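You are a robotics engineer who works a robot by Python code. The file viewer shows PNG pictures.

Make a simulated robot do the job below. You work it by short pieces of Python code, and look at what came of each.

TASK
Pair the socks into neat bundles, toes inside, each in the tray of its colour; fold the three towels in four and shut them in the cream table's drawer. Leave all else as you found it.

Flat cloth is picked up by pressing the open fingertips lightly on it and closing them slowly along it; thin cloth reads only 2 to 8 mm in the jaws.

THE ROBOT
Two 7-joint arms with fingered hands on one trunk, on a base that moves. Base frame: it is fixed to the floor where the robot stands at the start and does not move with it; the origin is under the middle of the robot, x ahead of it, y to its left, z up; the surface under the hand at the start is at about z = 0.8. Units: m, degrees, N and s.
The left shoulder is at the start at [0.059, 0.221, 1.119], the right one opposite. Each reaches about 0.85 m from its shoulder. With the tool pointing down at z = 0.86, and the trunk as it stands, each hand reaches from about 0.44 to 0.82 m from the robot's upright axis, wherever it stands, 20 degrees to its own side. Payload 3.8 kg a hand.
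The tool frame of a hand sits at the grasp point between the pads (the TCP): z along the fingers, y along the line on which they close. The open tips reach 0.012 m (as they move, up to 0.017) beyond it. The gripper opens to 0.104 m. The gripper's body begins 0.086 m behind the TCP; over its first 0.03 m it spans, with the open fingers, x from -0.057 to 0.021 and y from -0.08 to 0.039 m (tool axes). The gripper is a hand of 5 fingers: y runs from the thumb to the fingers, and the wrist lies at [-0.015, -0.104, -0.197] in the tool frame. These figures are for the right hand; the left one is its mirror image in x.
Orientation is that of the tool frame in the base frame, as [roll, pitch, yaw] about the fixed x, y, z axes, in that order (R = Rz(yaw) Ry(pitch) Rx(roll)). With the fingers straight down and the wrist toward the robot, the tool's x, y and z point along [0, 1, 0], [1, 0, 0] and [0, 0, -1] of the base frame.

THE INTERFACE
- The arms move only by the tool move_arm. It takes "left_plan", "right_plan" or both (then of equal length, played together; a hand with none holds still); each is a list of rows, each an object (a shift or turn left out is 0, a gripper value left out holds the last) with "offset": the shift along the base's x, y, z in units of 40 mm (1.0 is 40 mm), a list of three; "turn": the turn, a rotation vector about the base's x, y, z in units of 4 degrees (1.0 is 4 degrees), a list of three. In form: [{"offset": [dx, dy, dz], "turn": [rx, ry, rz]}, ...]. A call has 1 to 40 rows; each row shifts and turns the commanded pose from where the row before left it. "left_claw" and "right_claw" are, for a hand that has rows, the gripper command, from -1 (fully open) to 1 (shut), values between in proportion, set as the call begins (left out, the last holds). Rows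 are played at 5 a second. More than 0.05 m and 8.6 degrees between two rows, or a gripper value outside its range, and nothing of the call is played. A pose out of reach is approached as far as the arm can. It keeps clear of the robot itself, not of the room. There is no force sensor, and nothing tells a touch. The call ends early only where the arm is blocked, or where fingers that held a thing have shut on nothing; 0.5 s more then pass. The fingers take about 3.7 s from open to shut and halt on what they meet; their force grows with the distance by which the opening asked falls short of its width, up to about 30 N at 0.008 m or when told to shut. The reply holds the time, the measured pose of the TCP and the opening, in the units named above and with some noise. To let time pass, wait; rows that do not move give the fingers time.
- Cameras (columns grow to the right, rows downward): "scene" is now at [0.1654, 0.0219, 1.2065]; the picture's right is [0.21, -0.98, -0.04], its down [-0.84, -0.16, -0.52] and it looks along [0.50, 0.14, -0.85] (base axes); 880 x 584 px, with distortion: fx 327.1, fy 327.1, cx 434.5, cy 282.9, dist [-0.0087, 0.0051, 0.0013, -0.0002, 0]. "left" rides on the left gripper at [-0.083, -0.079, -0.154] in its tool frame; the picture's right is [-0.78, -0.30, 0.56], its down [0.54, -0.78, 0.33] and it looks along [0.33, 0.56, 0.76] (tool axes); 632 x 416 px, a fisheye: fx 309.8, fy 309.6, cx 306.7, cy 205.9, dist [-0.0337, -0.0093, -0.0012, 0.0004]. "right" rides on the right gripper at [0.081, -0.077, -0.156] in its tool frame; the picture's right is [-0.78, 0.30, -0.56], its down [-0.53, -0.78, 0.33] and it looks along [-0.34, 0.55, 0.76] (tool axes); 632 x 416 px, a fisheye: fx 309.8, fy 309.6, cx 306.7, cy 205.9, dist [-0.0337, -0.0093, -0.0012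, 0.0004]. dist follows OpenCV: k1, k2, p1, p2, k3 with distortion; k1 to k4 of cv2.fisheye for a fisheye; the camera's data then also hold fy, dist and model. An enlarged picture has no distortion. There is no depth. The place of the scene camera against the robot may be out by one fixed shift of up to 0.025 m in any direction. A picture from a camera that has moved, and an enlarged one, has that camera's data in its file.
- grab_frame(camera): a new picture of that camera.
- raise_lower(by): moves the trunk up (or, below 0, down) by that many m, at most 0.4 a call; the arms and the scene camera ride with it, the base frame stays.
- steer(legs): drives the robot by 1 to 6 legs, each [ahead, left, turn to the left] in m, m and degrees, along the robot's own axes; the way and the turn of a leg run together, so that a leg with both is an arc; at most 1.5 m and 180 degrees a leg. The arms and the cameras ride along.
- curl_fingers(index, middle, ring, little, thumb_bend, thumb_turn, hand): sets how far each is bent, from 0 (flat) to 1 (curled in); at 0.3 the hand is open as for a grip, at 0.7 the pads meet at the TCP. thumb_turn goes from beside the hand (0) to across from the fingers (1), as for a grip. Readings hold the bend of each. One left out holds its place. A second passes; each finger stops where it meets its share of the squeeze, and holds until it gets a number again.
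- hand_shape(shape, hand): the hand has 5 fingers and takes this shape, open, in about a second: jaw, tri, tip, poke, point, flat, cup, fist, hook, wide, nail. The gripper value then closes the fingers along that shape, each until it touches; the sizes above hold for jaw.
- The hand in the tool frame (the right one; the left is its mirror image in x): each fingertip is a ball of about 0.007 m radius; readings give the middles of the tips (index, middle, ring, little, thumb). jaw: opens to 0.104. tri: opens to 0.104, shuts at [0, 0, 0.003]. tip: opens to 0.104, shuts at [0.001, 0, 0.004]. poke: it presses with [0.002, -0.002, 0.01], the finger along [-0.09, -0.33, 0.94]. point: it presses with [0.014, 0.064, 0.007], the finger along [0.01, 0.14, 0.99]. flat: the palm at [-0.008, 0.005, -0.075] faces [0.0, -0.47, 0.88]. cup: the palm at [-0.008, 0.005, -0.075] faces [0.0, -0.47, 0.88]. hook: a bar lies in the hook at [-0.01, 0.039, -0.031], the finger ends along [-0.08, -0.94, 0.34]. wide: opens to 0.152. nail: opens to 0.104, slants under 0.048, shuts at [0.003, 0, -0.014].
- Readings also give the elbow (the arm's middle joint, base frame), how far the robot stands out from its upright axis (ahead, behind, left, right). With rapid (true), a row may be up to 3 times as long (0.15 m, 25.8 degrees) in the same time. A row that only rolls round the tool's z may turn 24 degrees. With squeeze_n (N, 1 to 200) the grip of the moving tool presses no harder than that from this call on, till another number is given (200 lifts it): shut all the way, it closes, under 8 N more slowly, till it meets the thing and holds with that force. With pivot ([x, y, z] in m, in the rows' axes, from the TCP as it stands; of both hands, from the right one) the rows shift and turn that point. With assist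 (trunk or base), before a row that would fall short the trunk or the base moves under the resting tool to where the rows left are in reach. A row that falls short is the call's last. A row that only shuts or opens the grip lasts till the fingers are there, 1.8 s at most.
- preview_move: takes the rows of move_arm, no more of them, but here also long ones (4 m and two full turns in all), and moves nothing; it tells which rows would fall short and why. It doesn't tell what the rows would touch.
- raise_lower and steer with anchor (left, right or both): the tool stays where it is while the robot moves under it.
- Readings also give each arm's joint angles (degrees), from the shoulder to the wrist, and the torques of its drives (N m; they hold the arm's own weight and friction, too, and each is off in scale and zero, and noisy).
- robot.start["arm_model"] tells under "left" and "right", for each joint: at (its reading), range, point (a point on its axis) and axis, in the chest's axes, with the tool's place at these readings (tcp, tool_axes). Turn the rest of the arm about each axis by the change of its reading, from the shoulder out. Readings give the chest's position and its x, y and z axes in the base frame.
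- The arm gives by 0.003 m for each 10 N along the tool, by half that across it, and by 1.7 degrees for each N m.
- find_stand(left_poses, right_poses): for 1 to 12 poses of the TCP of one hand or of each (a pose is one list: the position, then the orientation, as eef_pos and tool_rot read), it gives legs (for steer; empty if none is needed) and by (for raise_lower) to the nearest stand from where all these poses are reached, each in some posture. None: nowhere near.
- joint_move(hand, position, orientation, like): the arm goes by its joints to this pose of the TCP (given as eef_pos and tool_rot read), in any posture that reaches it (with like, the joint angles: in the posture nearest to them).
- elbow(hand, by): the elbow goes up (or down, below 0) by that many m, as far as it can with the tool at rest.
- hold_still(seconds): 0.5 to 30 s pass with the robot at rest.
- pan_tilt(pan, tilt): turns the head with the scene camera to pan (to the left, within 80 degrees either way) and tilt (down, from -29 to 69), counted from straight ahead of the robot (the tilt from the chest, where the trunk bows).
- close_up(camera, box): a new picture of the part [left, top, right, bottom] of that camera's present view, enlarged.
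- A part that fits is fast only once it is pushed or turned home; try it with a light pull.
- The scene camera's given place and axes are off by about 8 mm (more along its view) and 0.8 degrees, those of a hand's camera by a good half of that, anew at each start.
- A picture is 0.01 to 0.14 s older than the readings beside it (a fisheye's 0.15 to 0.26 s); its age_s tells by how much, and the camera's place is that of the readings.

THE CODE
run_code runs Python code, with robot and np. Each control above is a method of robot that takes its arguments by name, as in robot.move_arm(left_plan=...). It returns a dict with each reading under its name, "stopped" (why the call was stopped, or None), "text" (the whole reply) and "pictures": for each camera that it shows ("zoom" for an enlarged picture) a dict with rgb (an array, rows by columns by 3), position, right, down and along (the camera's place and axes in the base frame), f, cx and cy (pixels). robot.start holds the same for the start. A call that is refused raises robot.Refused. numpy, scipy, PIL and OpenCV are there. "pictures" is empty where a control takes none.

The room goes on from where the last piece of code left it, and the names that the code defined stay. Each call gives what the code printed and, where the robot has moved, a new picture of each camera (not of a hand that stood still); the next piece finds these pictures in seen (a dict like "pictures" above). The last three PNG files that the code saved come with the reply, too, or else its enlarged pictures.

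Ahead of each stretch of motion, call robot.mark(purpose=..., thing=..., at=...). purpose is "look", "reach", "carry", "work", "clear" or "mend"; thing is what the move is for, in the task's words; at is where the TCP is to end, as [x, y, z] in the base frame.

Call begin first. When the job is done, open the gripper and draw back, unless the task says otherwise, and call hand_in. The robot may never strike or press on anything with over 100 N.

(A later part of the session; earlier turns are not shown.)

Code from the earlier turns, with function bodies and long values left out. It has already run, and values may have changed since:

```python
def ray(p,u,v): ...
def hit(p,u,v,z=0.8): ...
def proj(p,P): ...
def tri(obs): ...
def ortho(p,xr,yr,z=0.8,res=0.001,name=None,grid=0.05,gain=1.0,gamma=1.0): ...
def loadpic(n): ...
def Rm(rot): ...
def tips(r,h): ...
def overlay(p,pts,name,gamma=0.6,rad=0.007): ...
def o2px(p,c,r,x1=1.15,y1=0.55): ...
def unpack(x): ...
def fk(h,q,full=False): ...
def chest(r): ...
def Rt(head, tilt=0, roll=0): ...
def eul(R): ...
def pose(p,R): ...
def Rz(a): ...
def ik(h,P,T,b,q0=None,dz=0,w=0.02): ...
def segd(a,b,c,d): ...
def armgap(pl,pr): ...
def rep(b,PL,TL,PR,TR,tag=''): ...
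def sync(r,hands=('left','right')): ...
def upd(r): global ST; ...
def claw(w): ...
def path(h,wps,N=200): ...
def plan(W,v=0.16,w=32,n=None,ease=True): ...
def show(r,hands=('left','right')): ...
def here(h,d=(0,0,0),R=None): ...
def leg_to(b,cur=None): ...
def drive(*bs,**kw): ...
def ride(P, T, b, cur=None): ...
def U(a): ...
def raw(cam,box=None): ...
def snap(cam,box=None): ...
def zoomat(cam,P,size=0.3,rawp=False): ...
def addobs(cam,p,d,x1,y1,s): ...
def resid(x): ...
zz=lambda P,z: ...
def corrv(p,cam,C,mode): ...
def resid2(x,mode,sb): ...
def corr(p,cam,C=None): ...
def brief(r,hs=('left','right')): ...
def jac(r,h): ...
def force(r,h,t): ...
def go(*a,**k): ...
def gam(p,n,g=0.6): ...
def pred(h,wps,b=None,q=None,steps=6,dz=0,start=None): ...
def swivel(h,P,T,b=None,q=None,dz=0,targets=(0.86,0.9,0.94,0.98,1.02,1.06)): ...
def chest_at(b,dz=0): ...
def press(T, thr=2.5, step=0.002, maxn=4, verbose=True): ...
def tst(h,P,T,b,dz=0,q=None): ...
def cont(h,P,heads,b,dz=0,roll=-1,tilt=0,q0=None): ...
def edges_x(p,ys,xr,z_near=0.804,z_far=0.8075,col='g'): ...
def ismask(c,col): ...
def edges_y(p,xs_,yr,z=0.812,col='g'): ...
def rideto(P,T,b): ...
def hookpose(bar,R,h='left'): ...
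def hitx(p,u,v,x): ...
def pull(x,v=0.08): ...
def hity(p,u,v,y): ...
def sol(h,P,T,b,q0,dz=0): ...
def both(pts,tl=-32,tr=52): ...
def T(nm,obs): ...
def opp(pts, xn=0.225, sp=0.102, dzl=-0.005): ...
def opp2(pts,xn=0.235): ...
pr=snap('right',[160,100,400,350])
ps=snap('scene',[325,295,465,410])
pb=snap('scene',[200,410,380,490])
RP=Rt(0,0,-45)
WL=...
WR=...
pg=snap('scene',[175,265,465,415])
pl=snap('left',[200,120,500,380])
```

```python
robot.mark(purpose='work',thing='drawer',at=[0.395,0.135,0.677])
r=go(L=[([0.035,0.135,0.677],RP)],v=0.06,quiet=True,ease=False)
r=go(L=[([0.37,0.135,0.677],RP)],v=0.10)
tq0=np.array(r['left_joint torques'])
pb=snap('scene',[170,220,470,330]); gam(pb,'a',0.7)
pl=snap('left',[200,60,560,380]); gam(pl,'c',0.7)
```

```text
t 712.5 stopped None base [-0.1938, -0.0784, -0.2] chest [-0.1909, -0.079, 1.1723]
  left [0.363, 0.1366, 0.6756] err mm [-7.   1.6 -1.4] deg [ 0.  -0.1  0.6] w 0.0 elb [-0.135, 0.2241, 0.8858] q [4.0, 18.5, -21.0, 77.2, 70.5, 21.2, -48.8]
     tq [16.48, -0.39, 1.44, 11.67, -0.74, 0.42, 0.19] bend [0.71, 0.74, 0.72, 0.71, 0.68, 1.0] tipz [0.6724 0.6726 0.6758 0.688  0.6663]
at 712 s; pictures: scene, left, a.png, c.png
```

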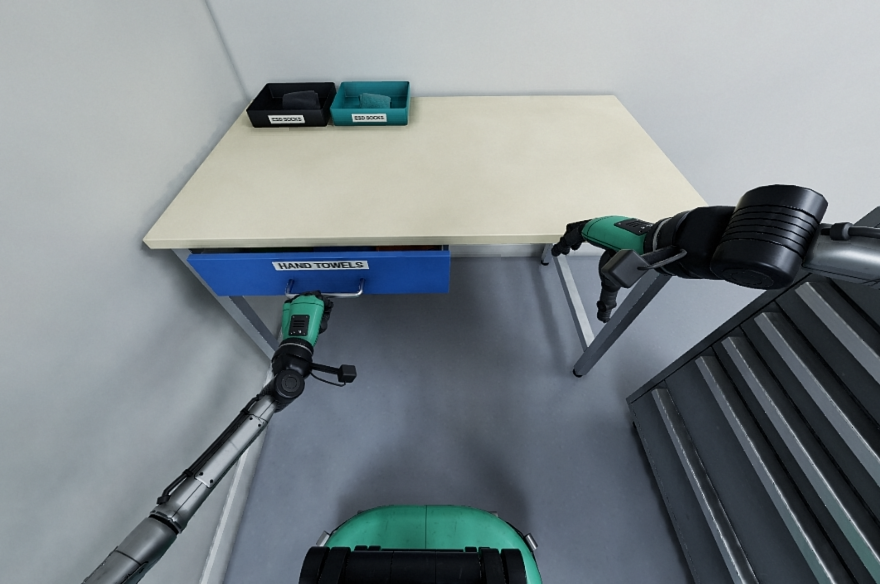

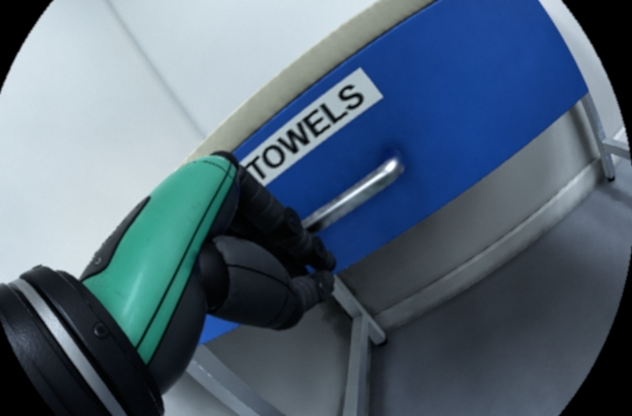

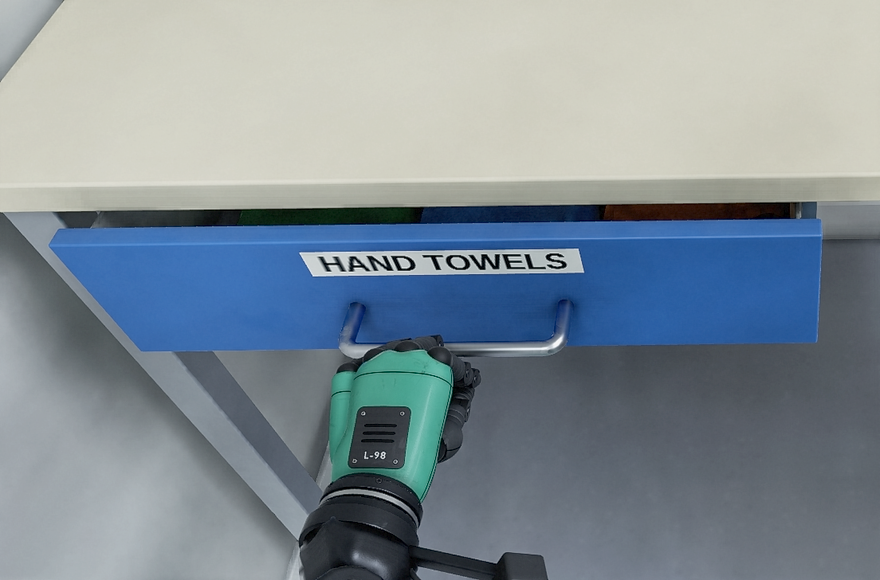

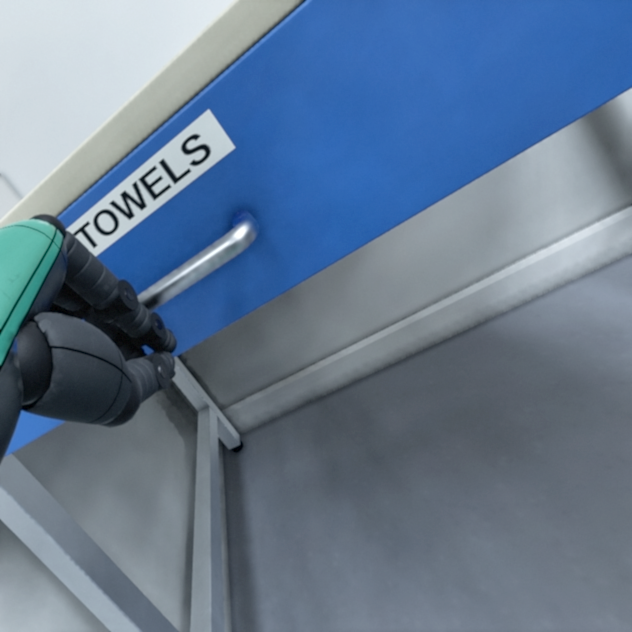

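```python
def barx():
    p=snap('scene',[170,220,470,330]);return p
print('bar',np.round(hit(pb,500,349,0.698),3),'panel top front',np.round(hit(pb,650,238,0.763),3))
x=0.395
for i in range(7):
    r=go(L=[([x,0.135,0.677],RP)],v=0.04,ease=False,quiet=True)
    e=x-r['left_eef_pos'][0];F=force(r,'left',tq0)
    print('cmd %.3f at %.4f lag %.1f'%(x,r['left_eef_pos'][0],e*1000),np.round(F[:3],1),r['left_bend'],r['stopped'])
    if e>0.0105 or r['stopped']: break
    x+=0.005
pb=snap('scene',[170,220,470,330]); gam(pb,'a',0.7)
pl=snap('left',[400,0,632,200]); gam(pl,'c',0.7)
```

```text
bar [0.379 0.103 0.698] panel top front [ 0.43  -0.011  0.763]
cmd 0.395 at 0.3888 lag 6.2 [-2.1  0.5  0.1] [0.71, 0.74, 0.72, 0.71, 0.67, 1.0] None
cmd 0.400 at 0.3931 lag 6.9 [-4.3  0.3  1.6] [0.71, 0.74, 0.72, 0.71, 0.67, 1.0] None
cmd 0.405 at 0.3980 lag 7.0 [-5.2 -1.4  1.7] [0.71, 0.74, 0.72, 0.71, 0.66, 1.0] None
cmd 0.410 at 0.3994 lag 10.6 [-12.9  -1.1   3.8] [0.71, 0.74, 0.73, 0.71, 0.67, 1.0] None
at 716 s; pictures: scene, left, a.png, c.png
```

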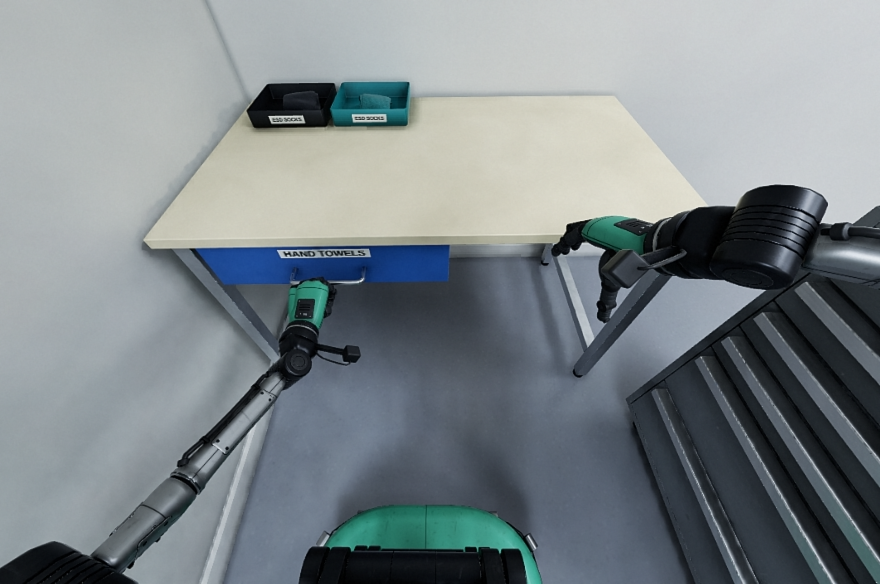

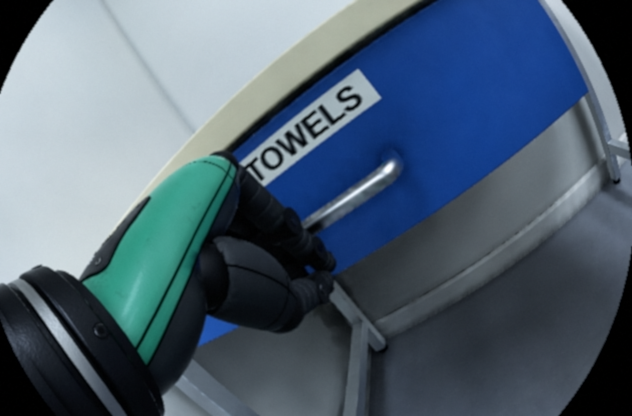

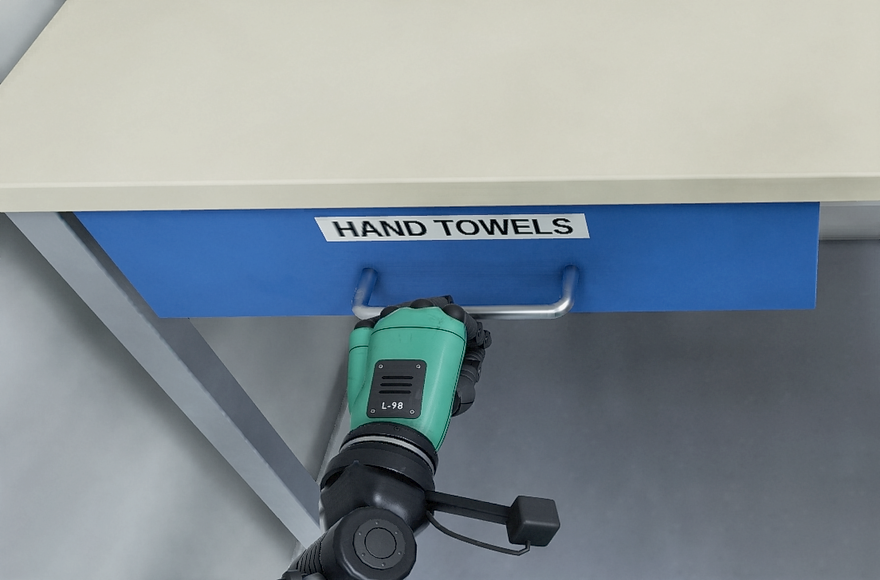

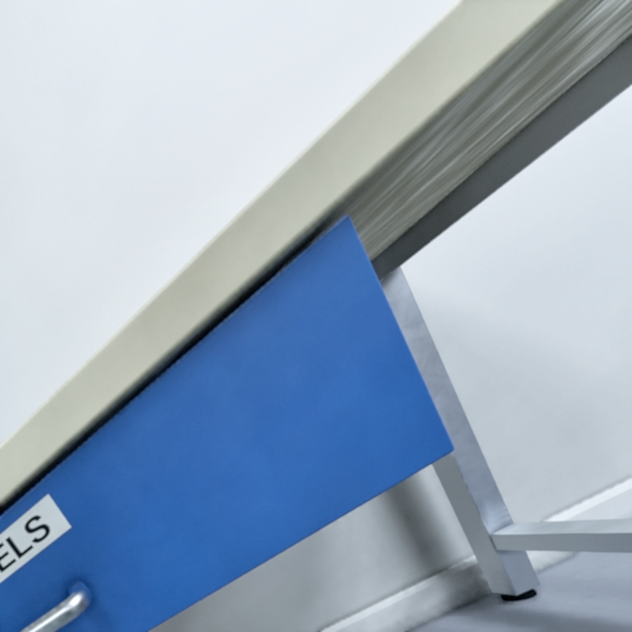

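```python
print('bar',np.round(hit(pb,520,311,0.698),3))
robot.mark(purpose='clear',thing='drawer',at=[0.24,0.20,0.86])
r=go(L=[([0.35,0.137,0.68],RP)],v=0.12,ease=False,quiet=True)
r=go(L=[([0.29,0.16,0.73],Rt(0,0,-36)),([0.24,0.20,0.86],Rt(-8,0,-14))],lw=0.104,v=0.11)
pb=snap('scene',[170,220,470,330]); gam(pb,'a',0.7)
pt=snap('scene',[240,70,420,140]); gam(pt,'b',0.5)
print(r['left_gripper_width'],r['right_gripper_width'])
```

```text
bar [0.415 0.095 0.698]
t 721.7 stopped None base [-0.1938, -0.0785, -0.2] chest [-0.1892, -0.0798, 1.1724]
  left [0.24, 0.1985, 0.8601] err mm [ 0.  -1.5  0.1] deg [-0.1 -0.2  0. ] w 0.1029 elb [-0.2141, 0.286, 0.921] q [-14.4, 28.4, 12.5, 134.4, 30.0, -61.9, 4.6]
     tq [4.54, 5.91, 3.02, 6.59, 0.07, 0.86, 0.09] bend [0.32, 0.3, 0.3, 0.31, 0.3, 0.97] tipz [0.8704 0.8704 0.8739 0.8908 0.8436]
0.1029 0.1014
at 722 s; pictures: scene, left, a.png, b.png
```

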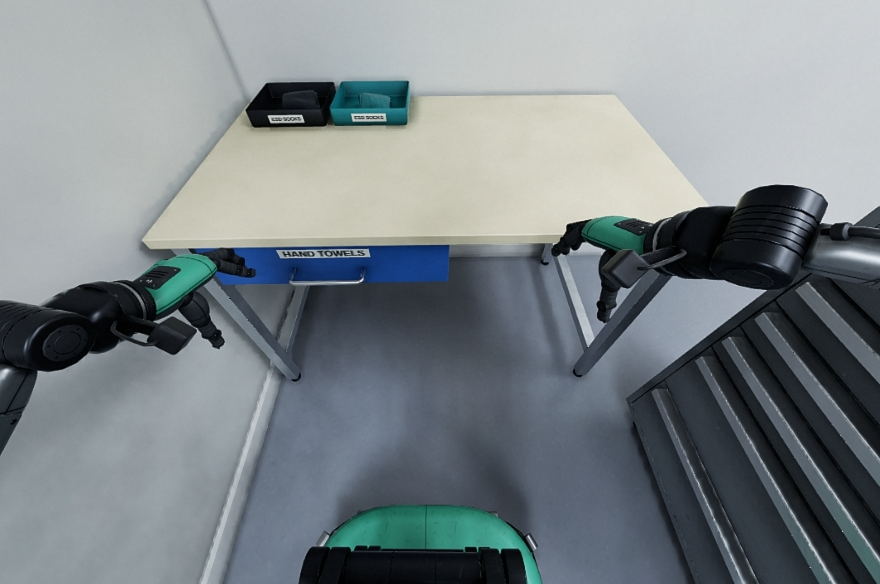

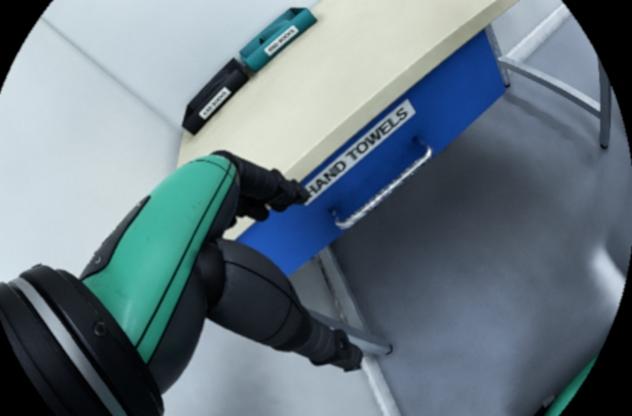

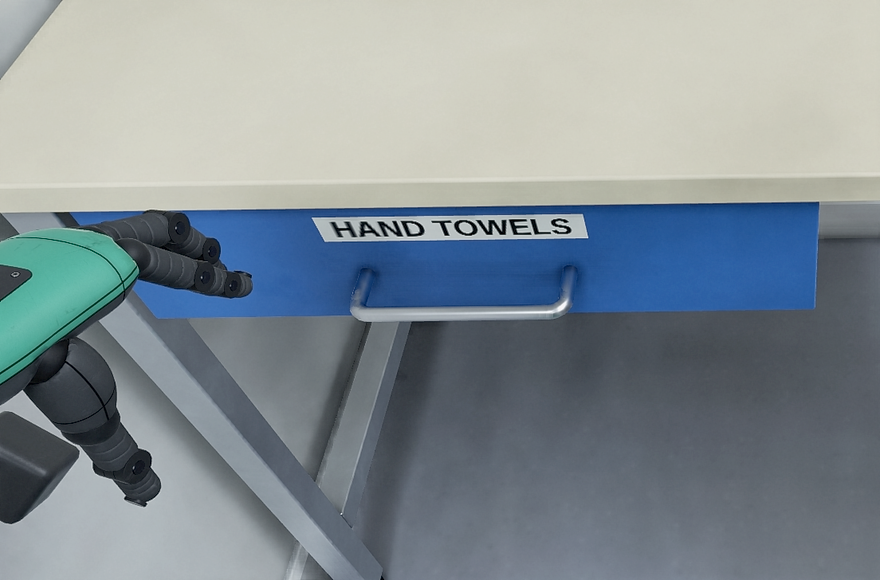

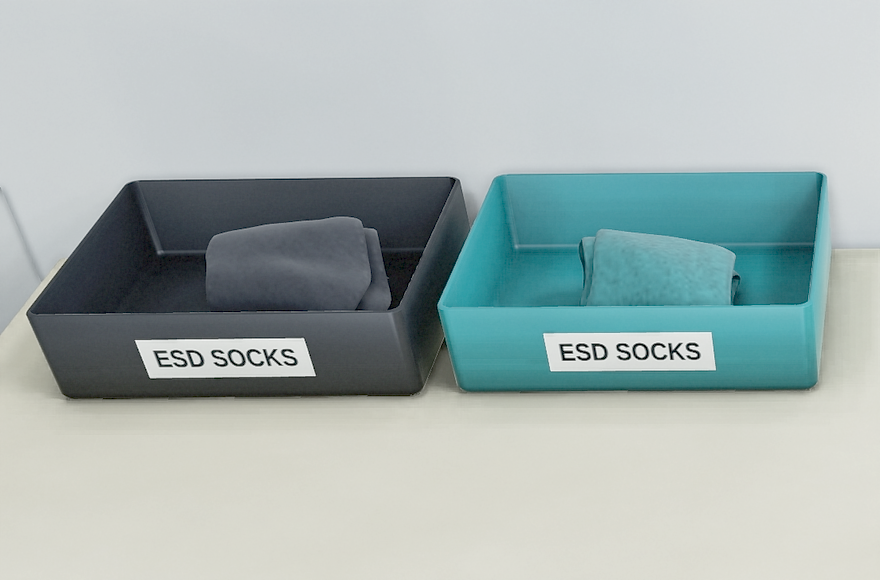

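Request:
hand_in()

```text
Handed in.
```

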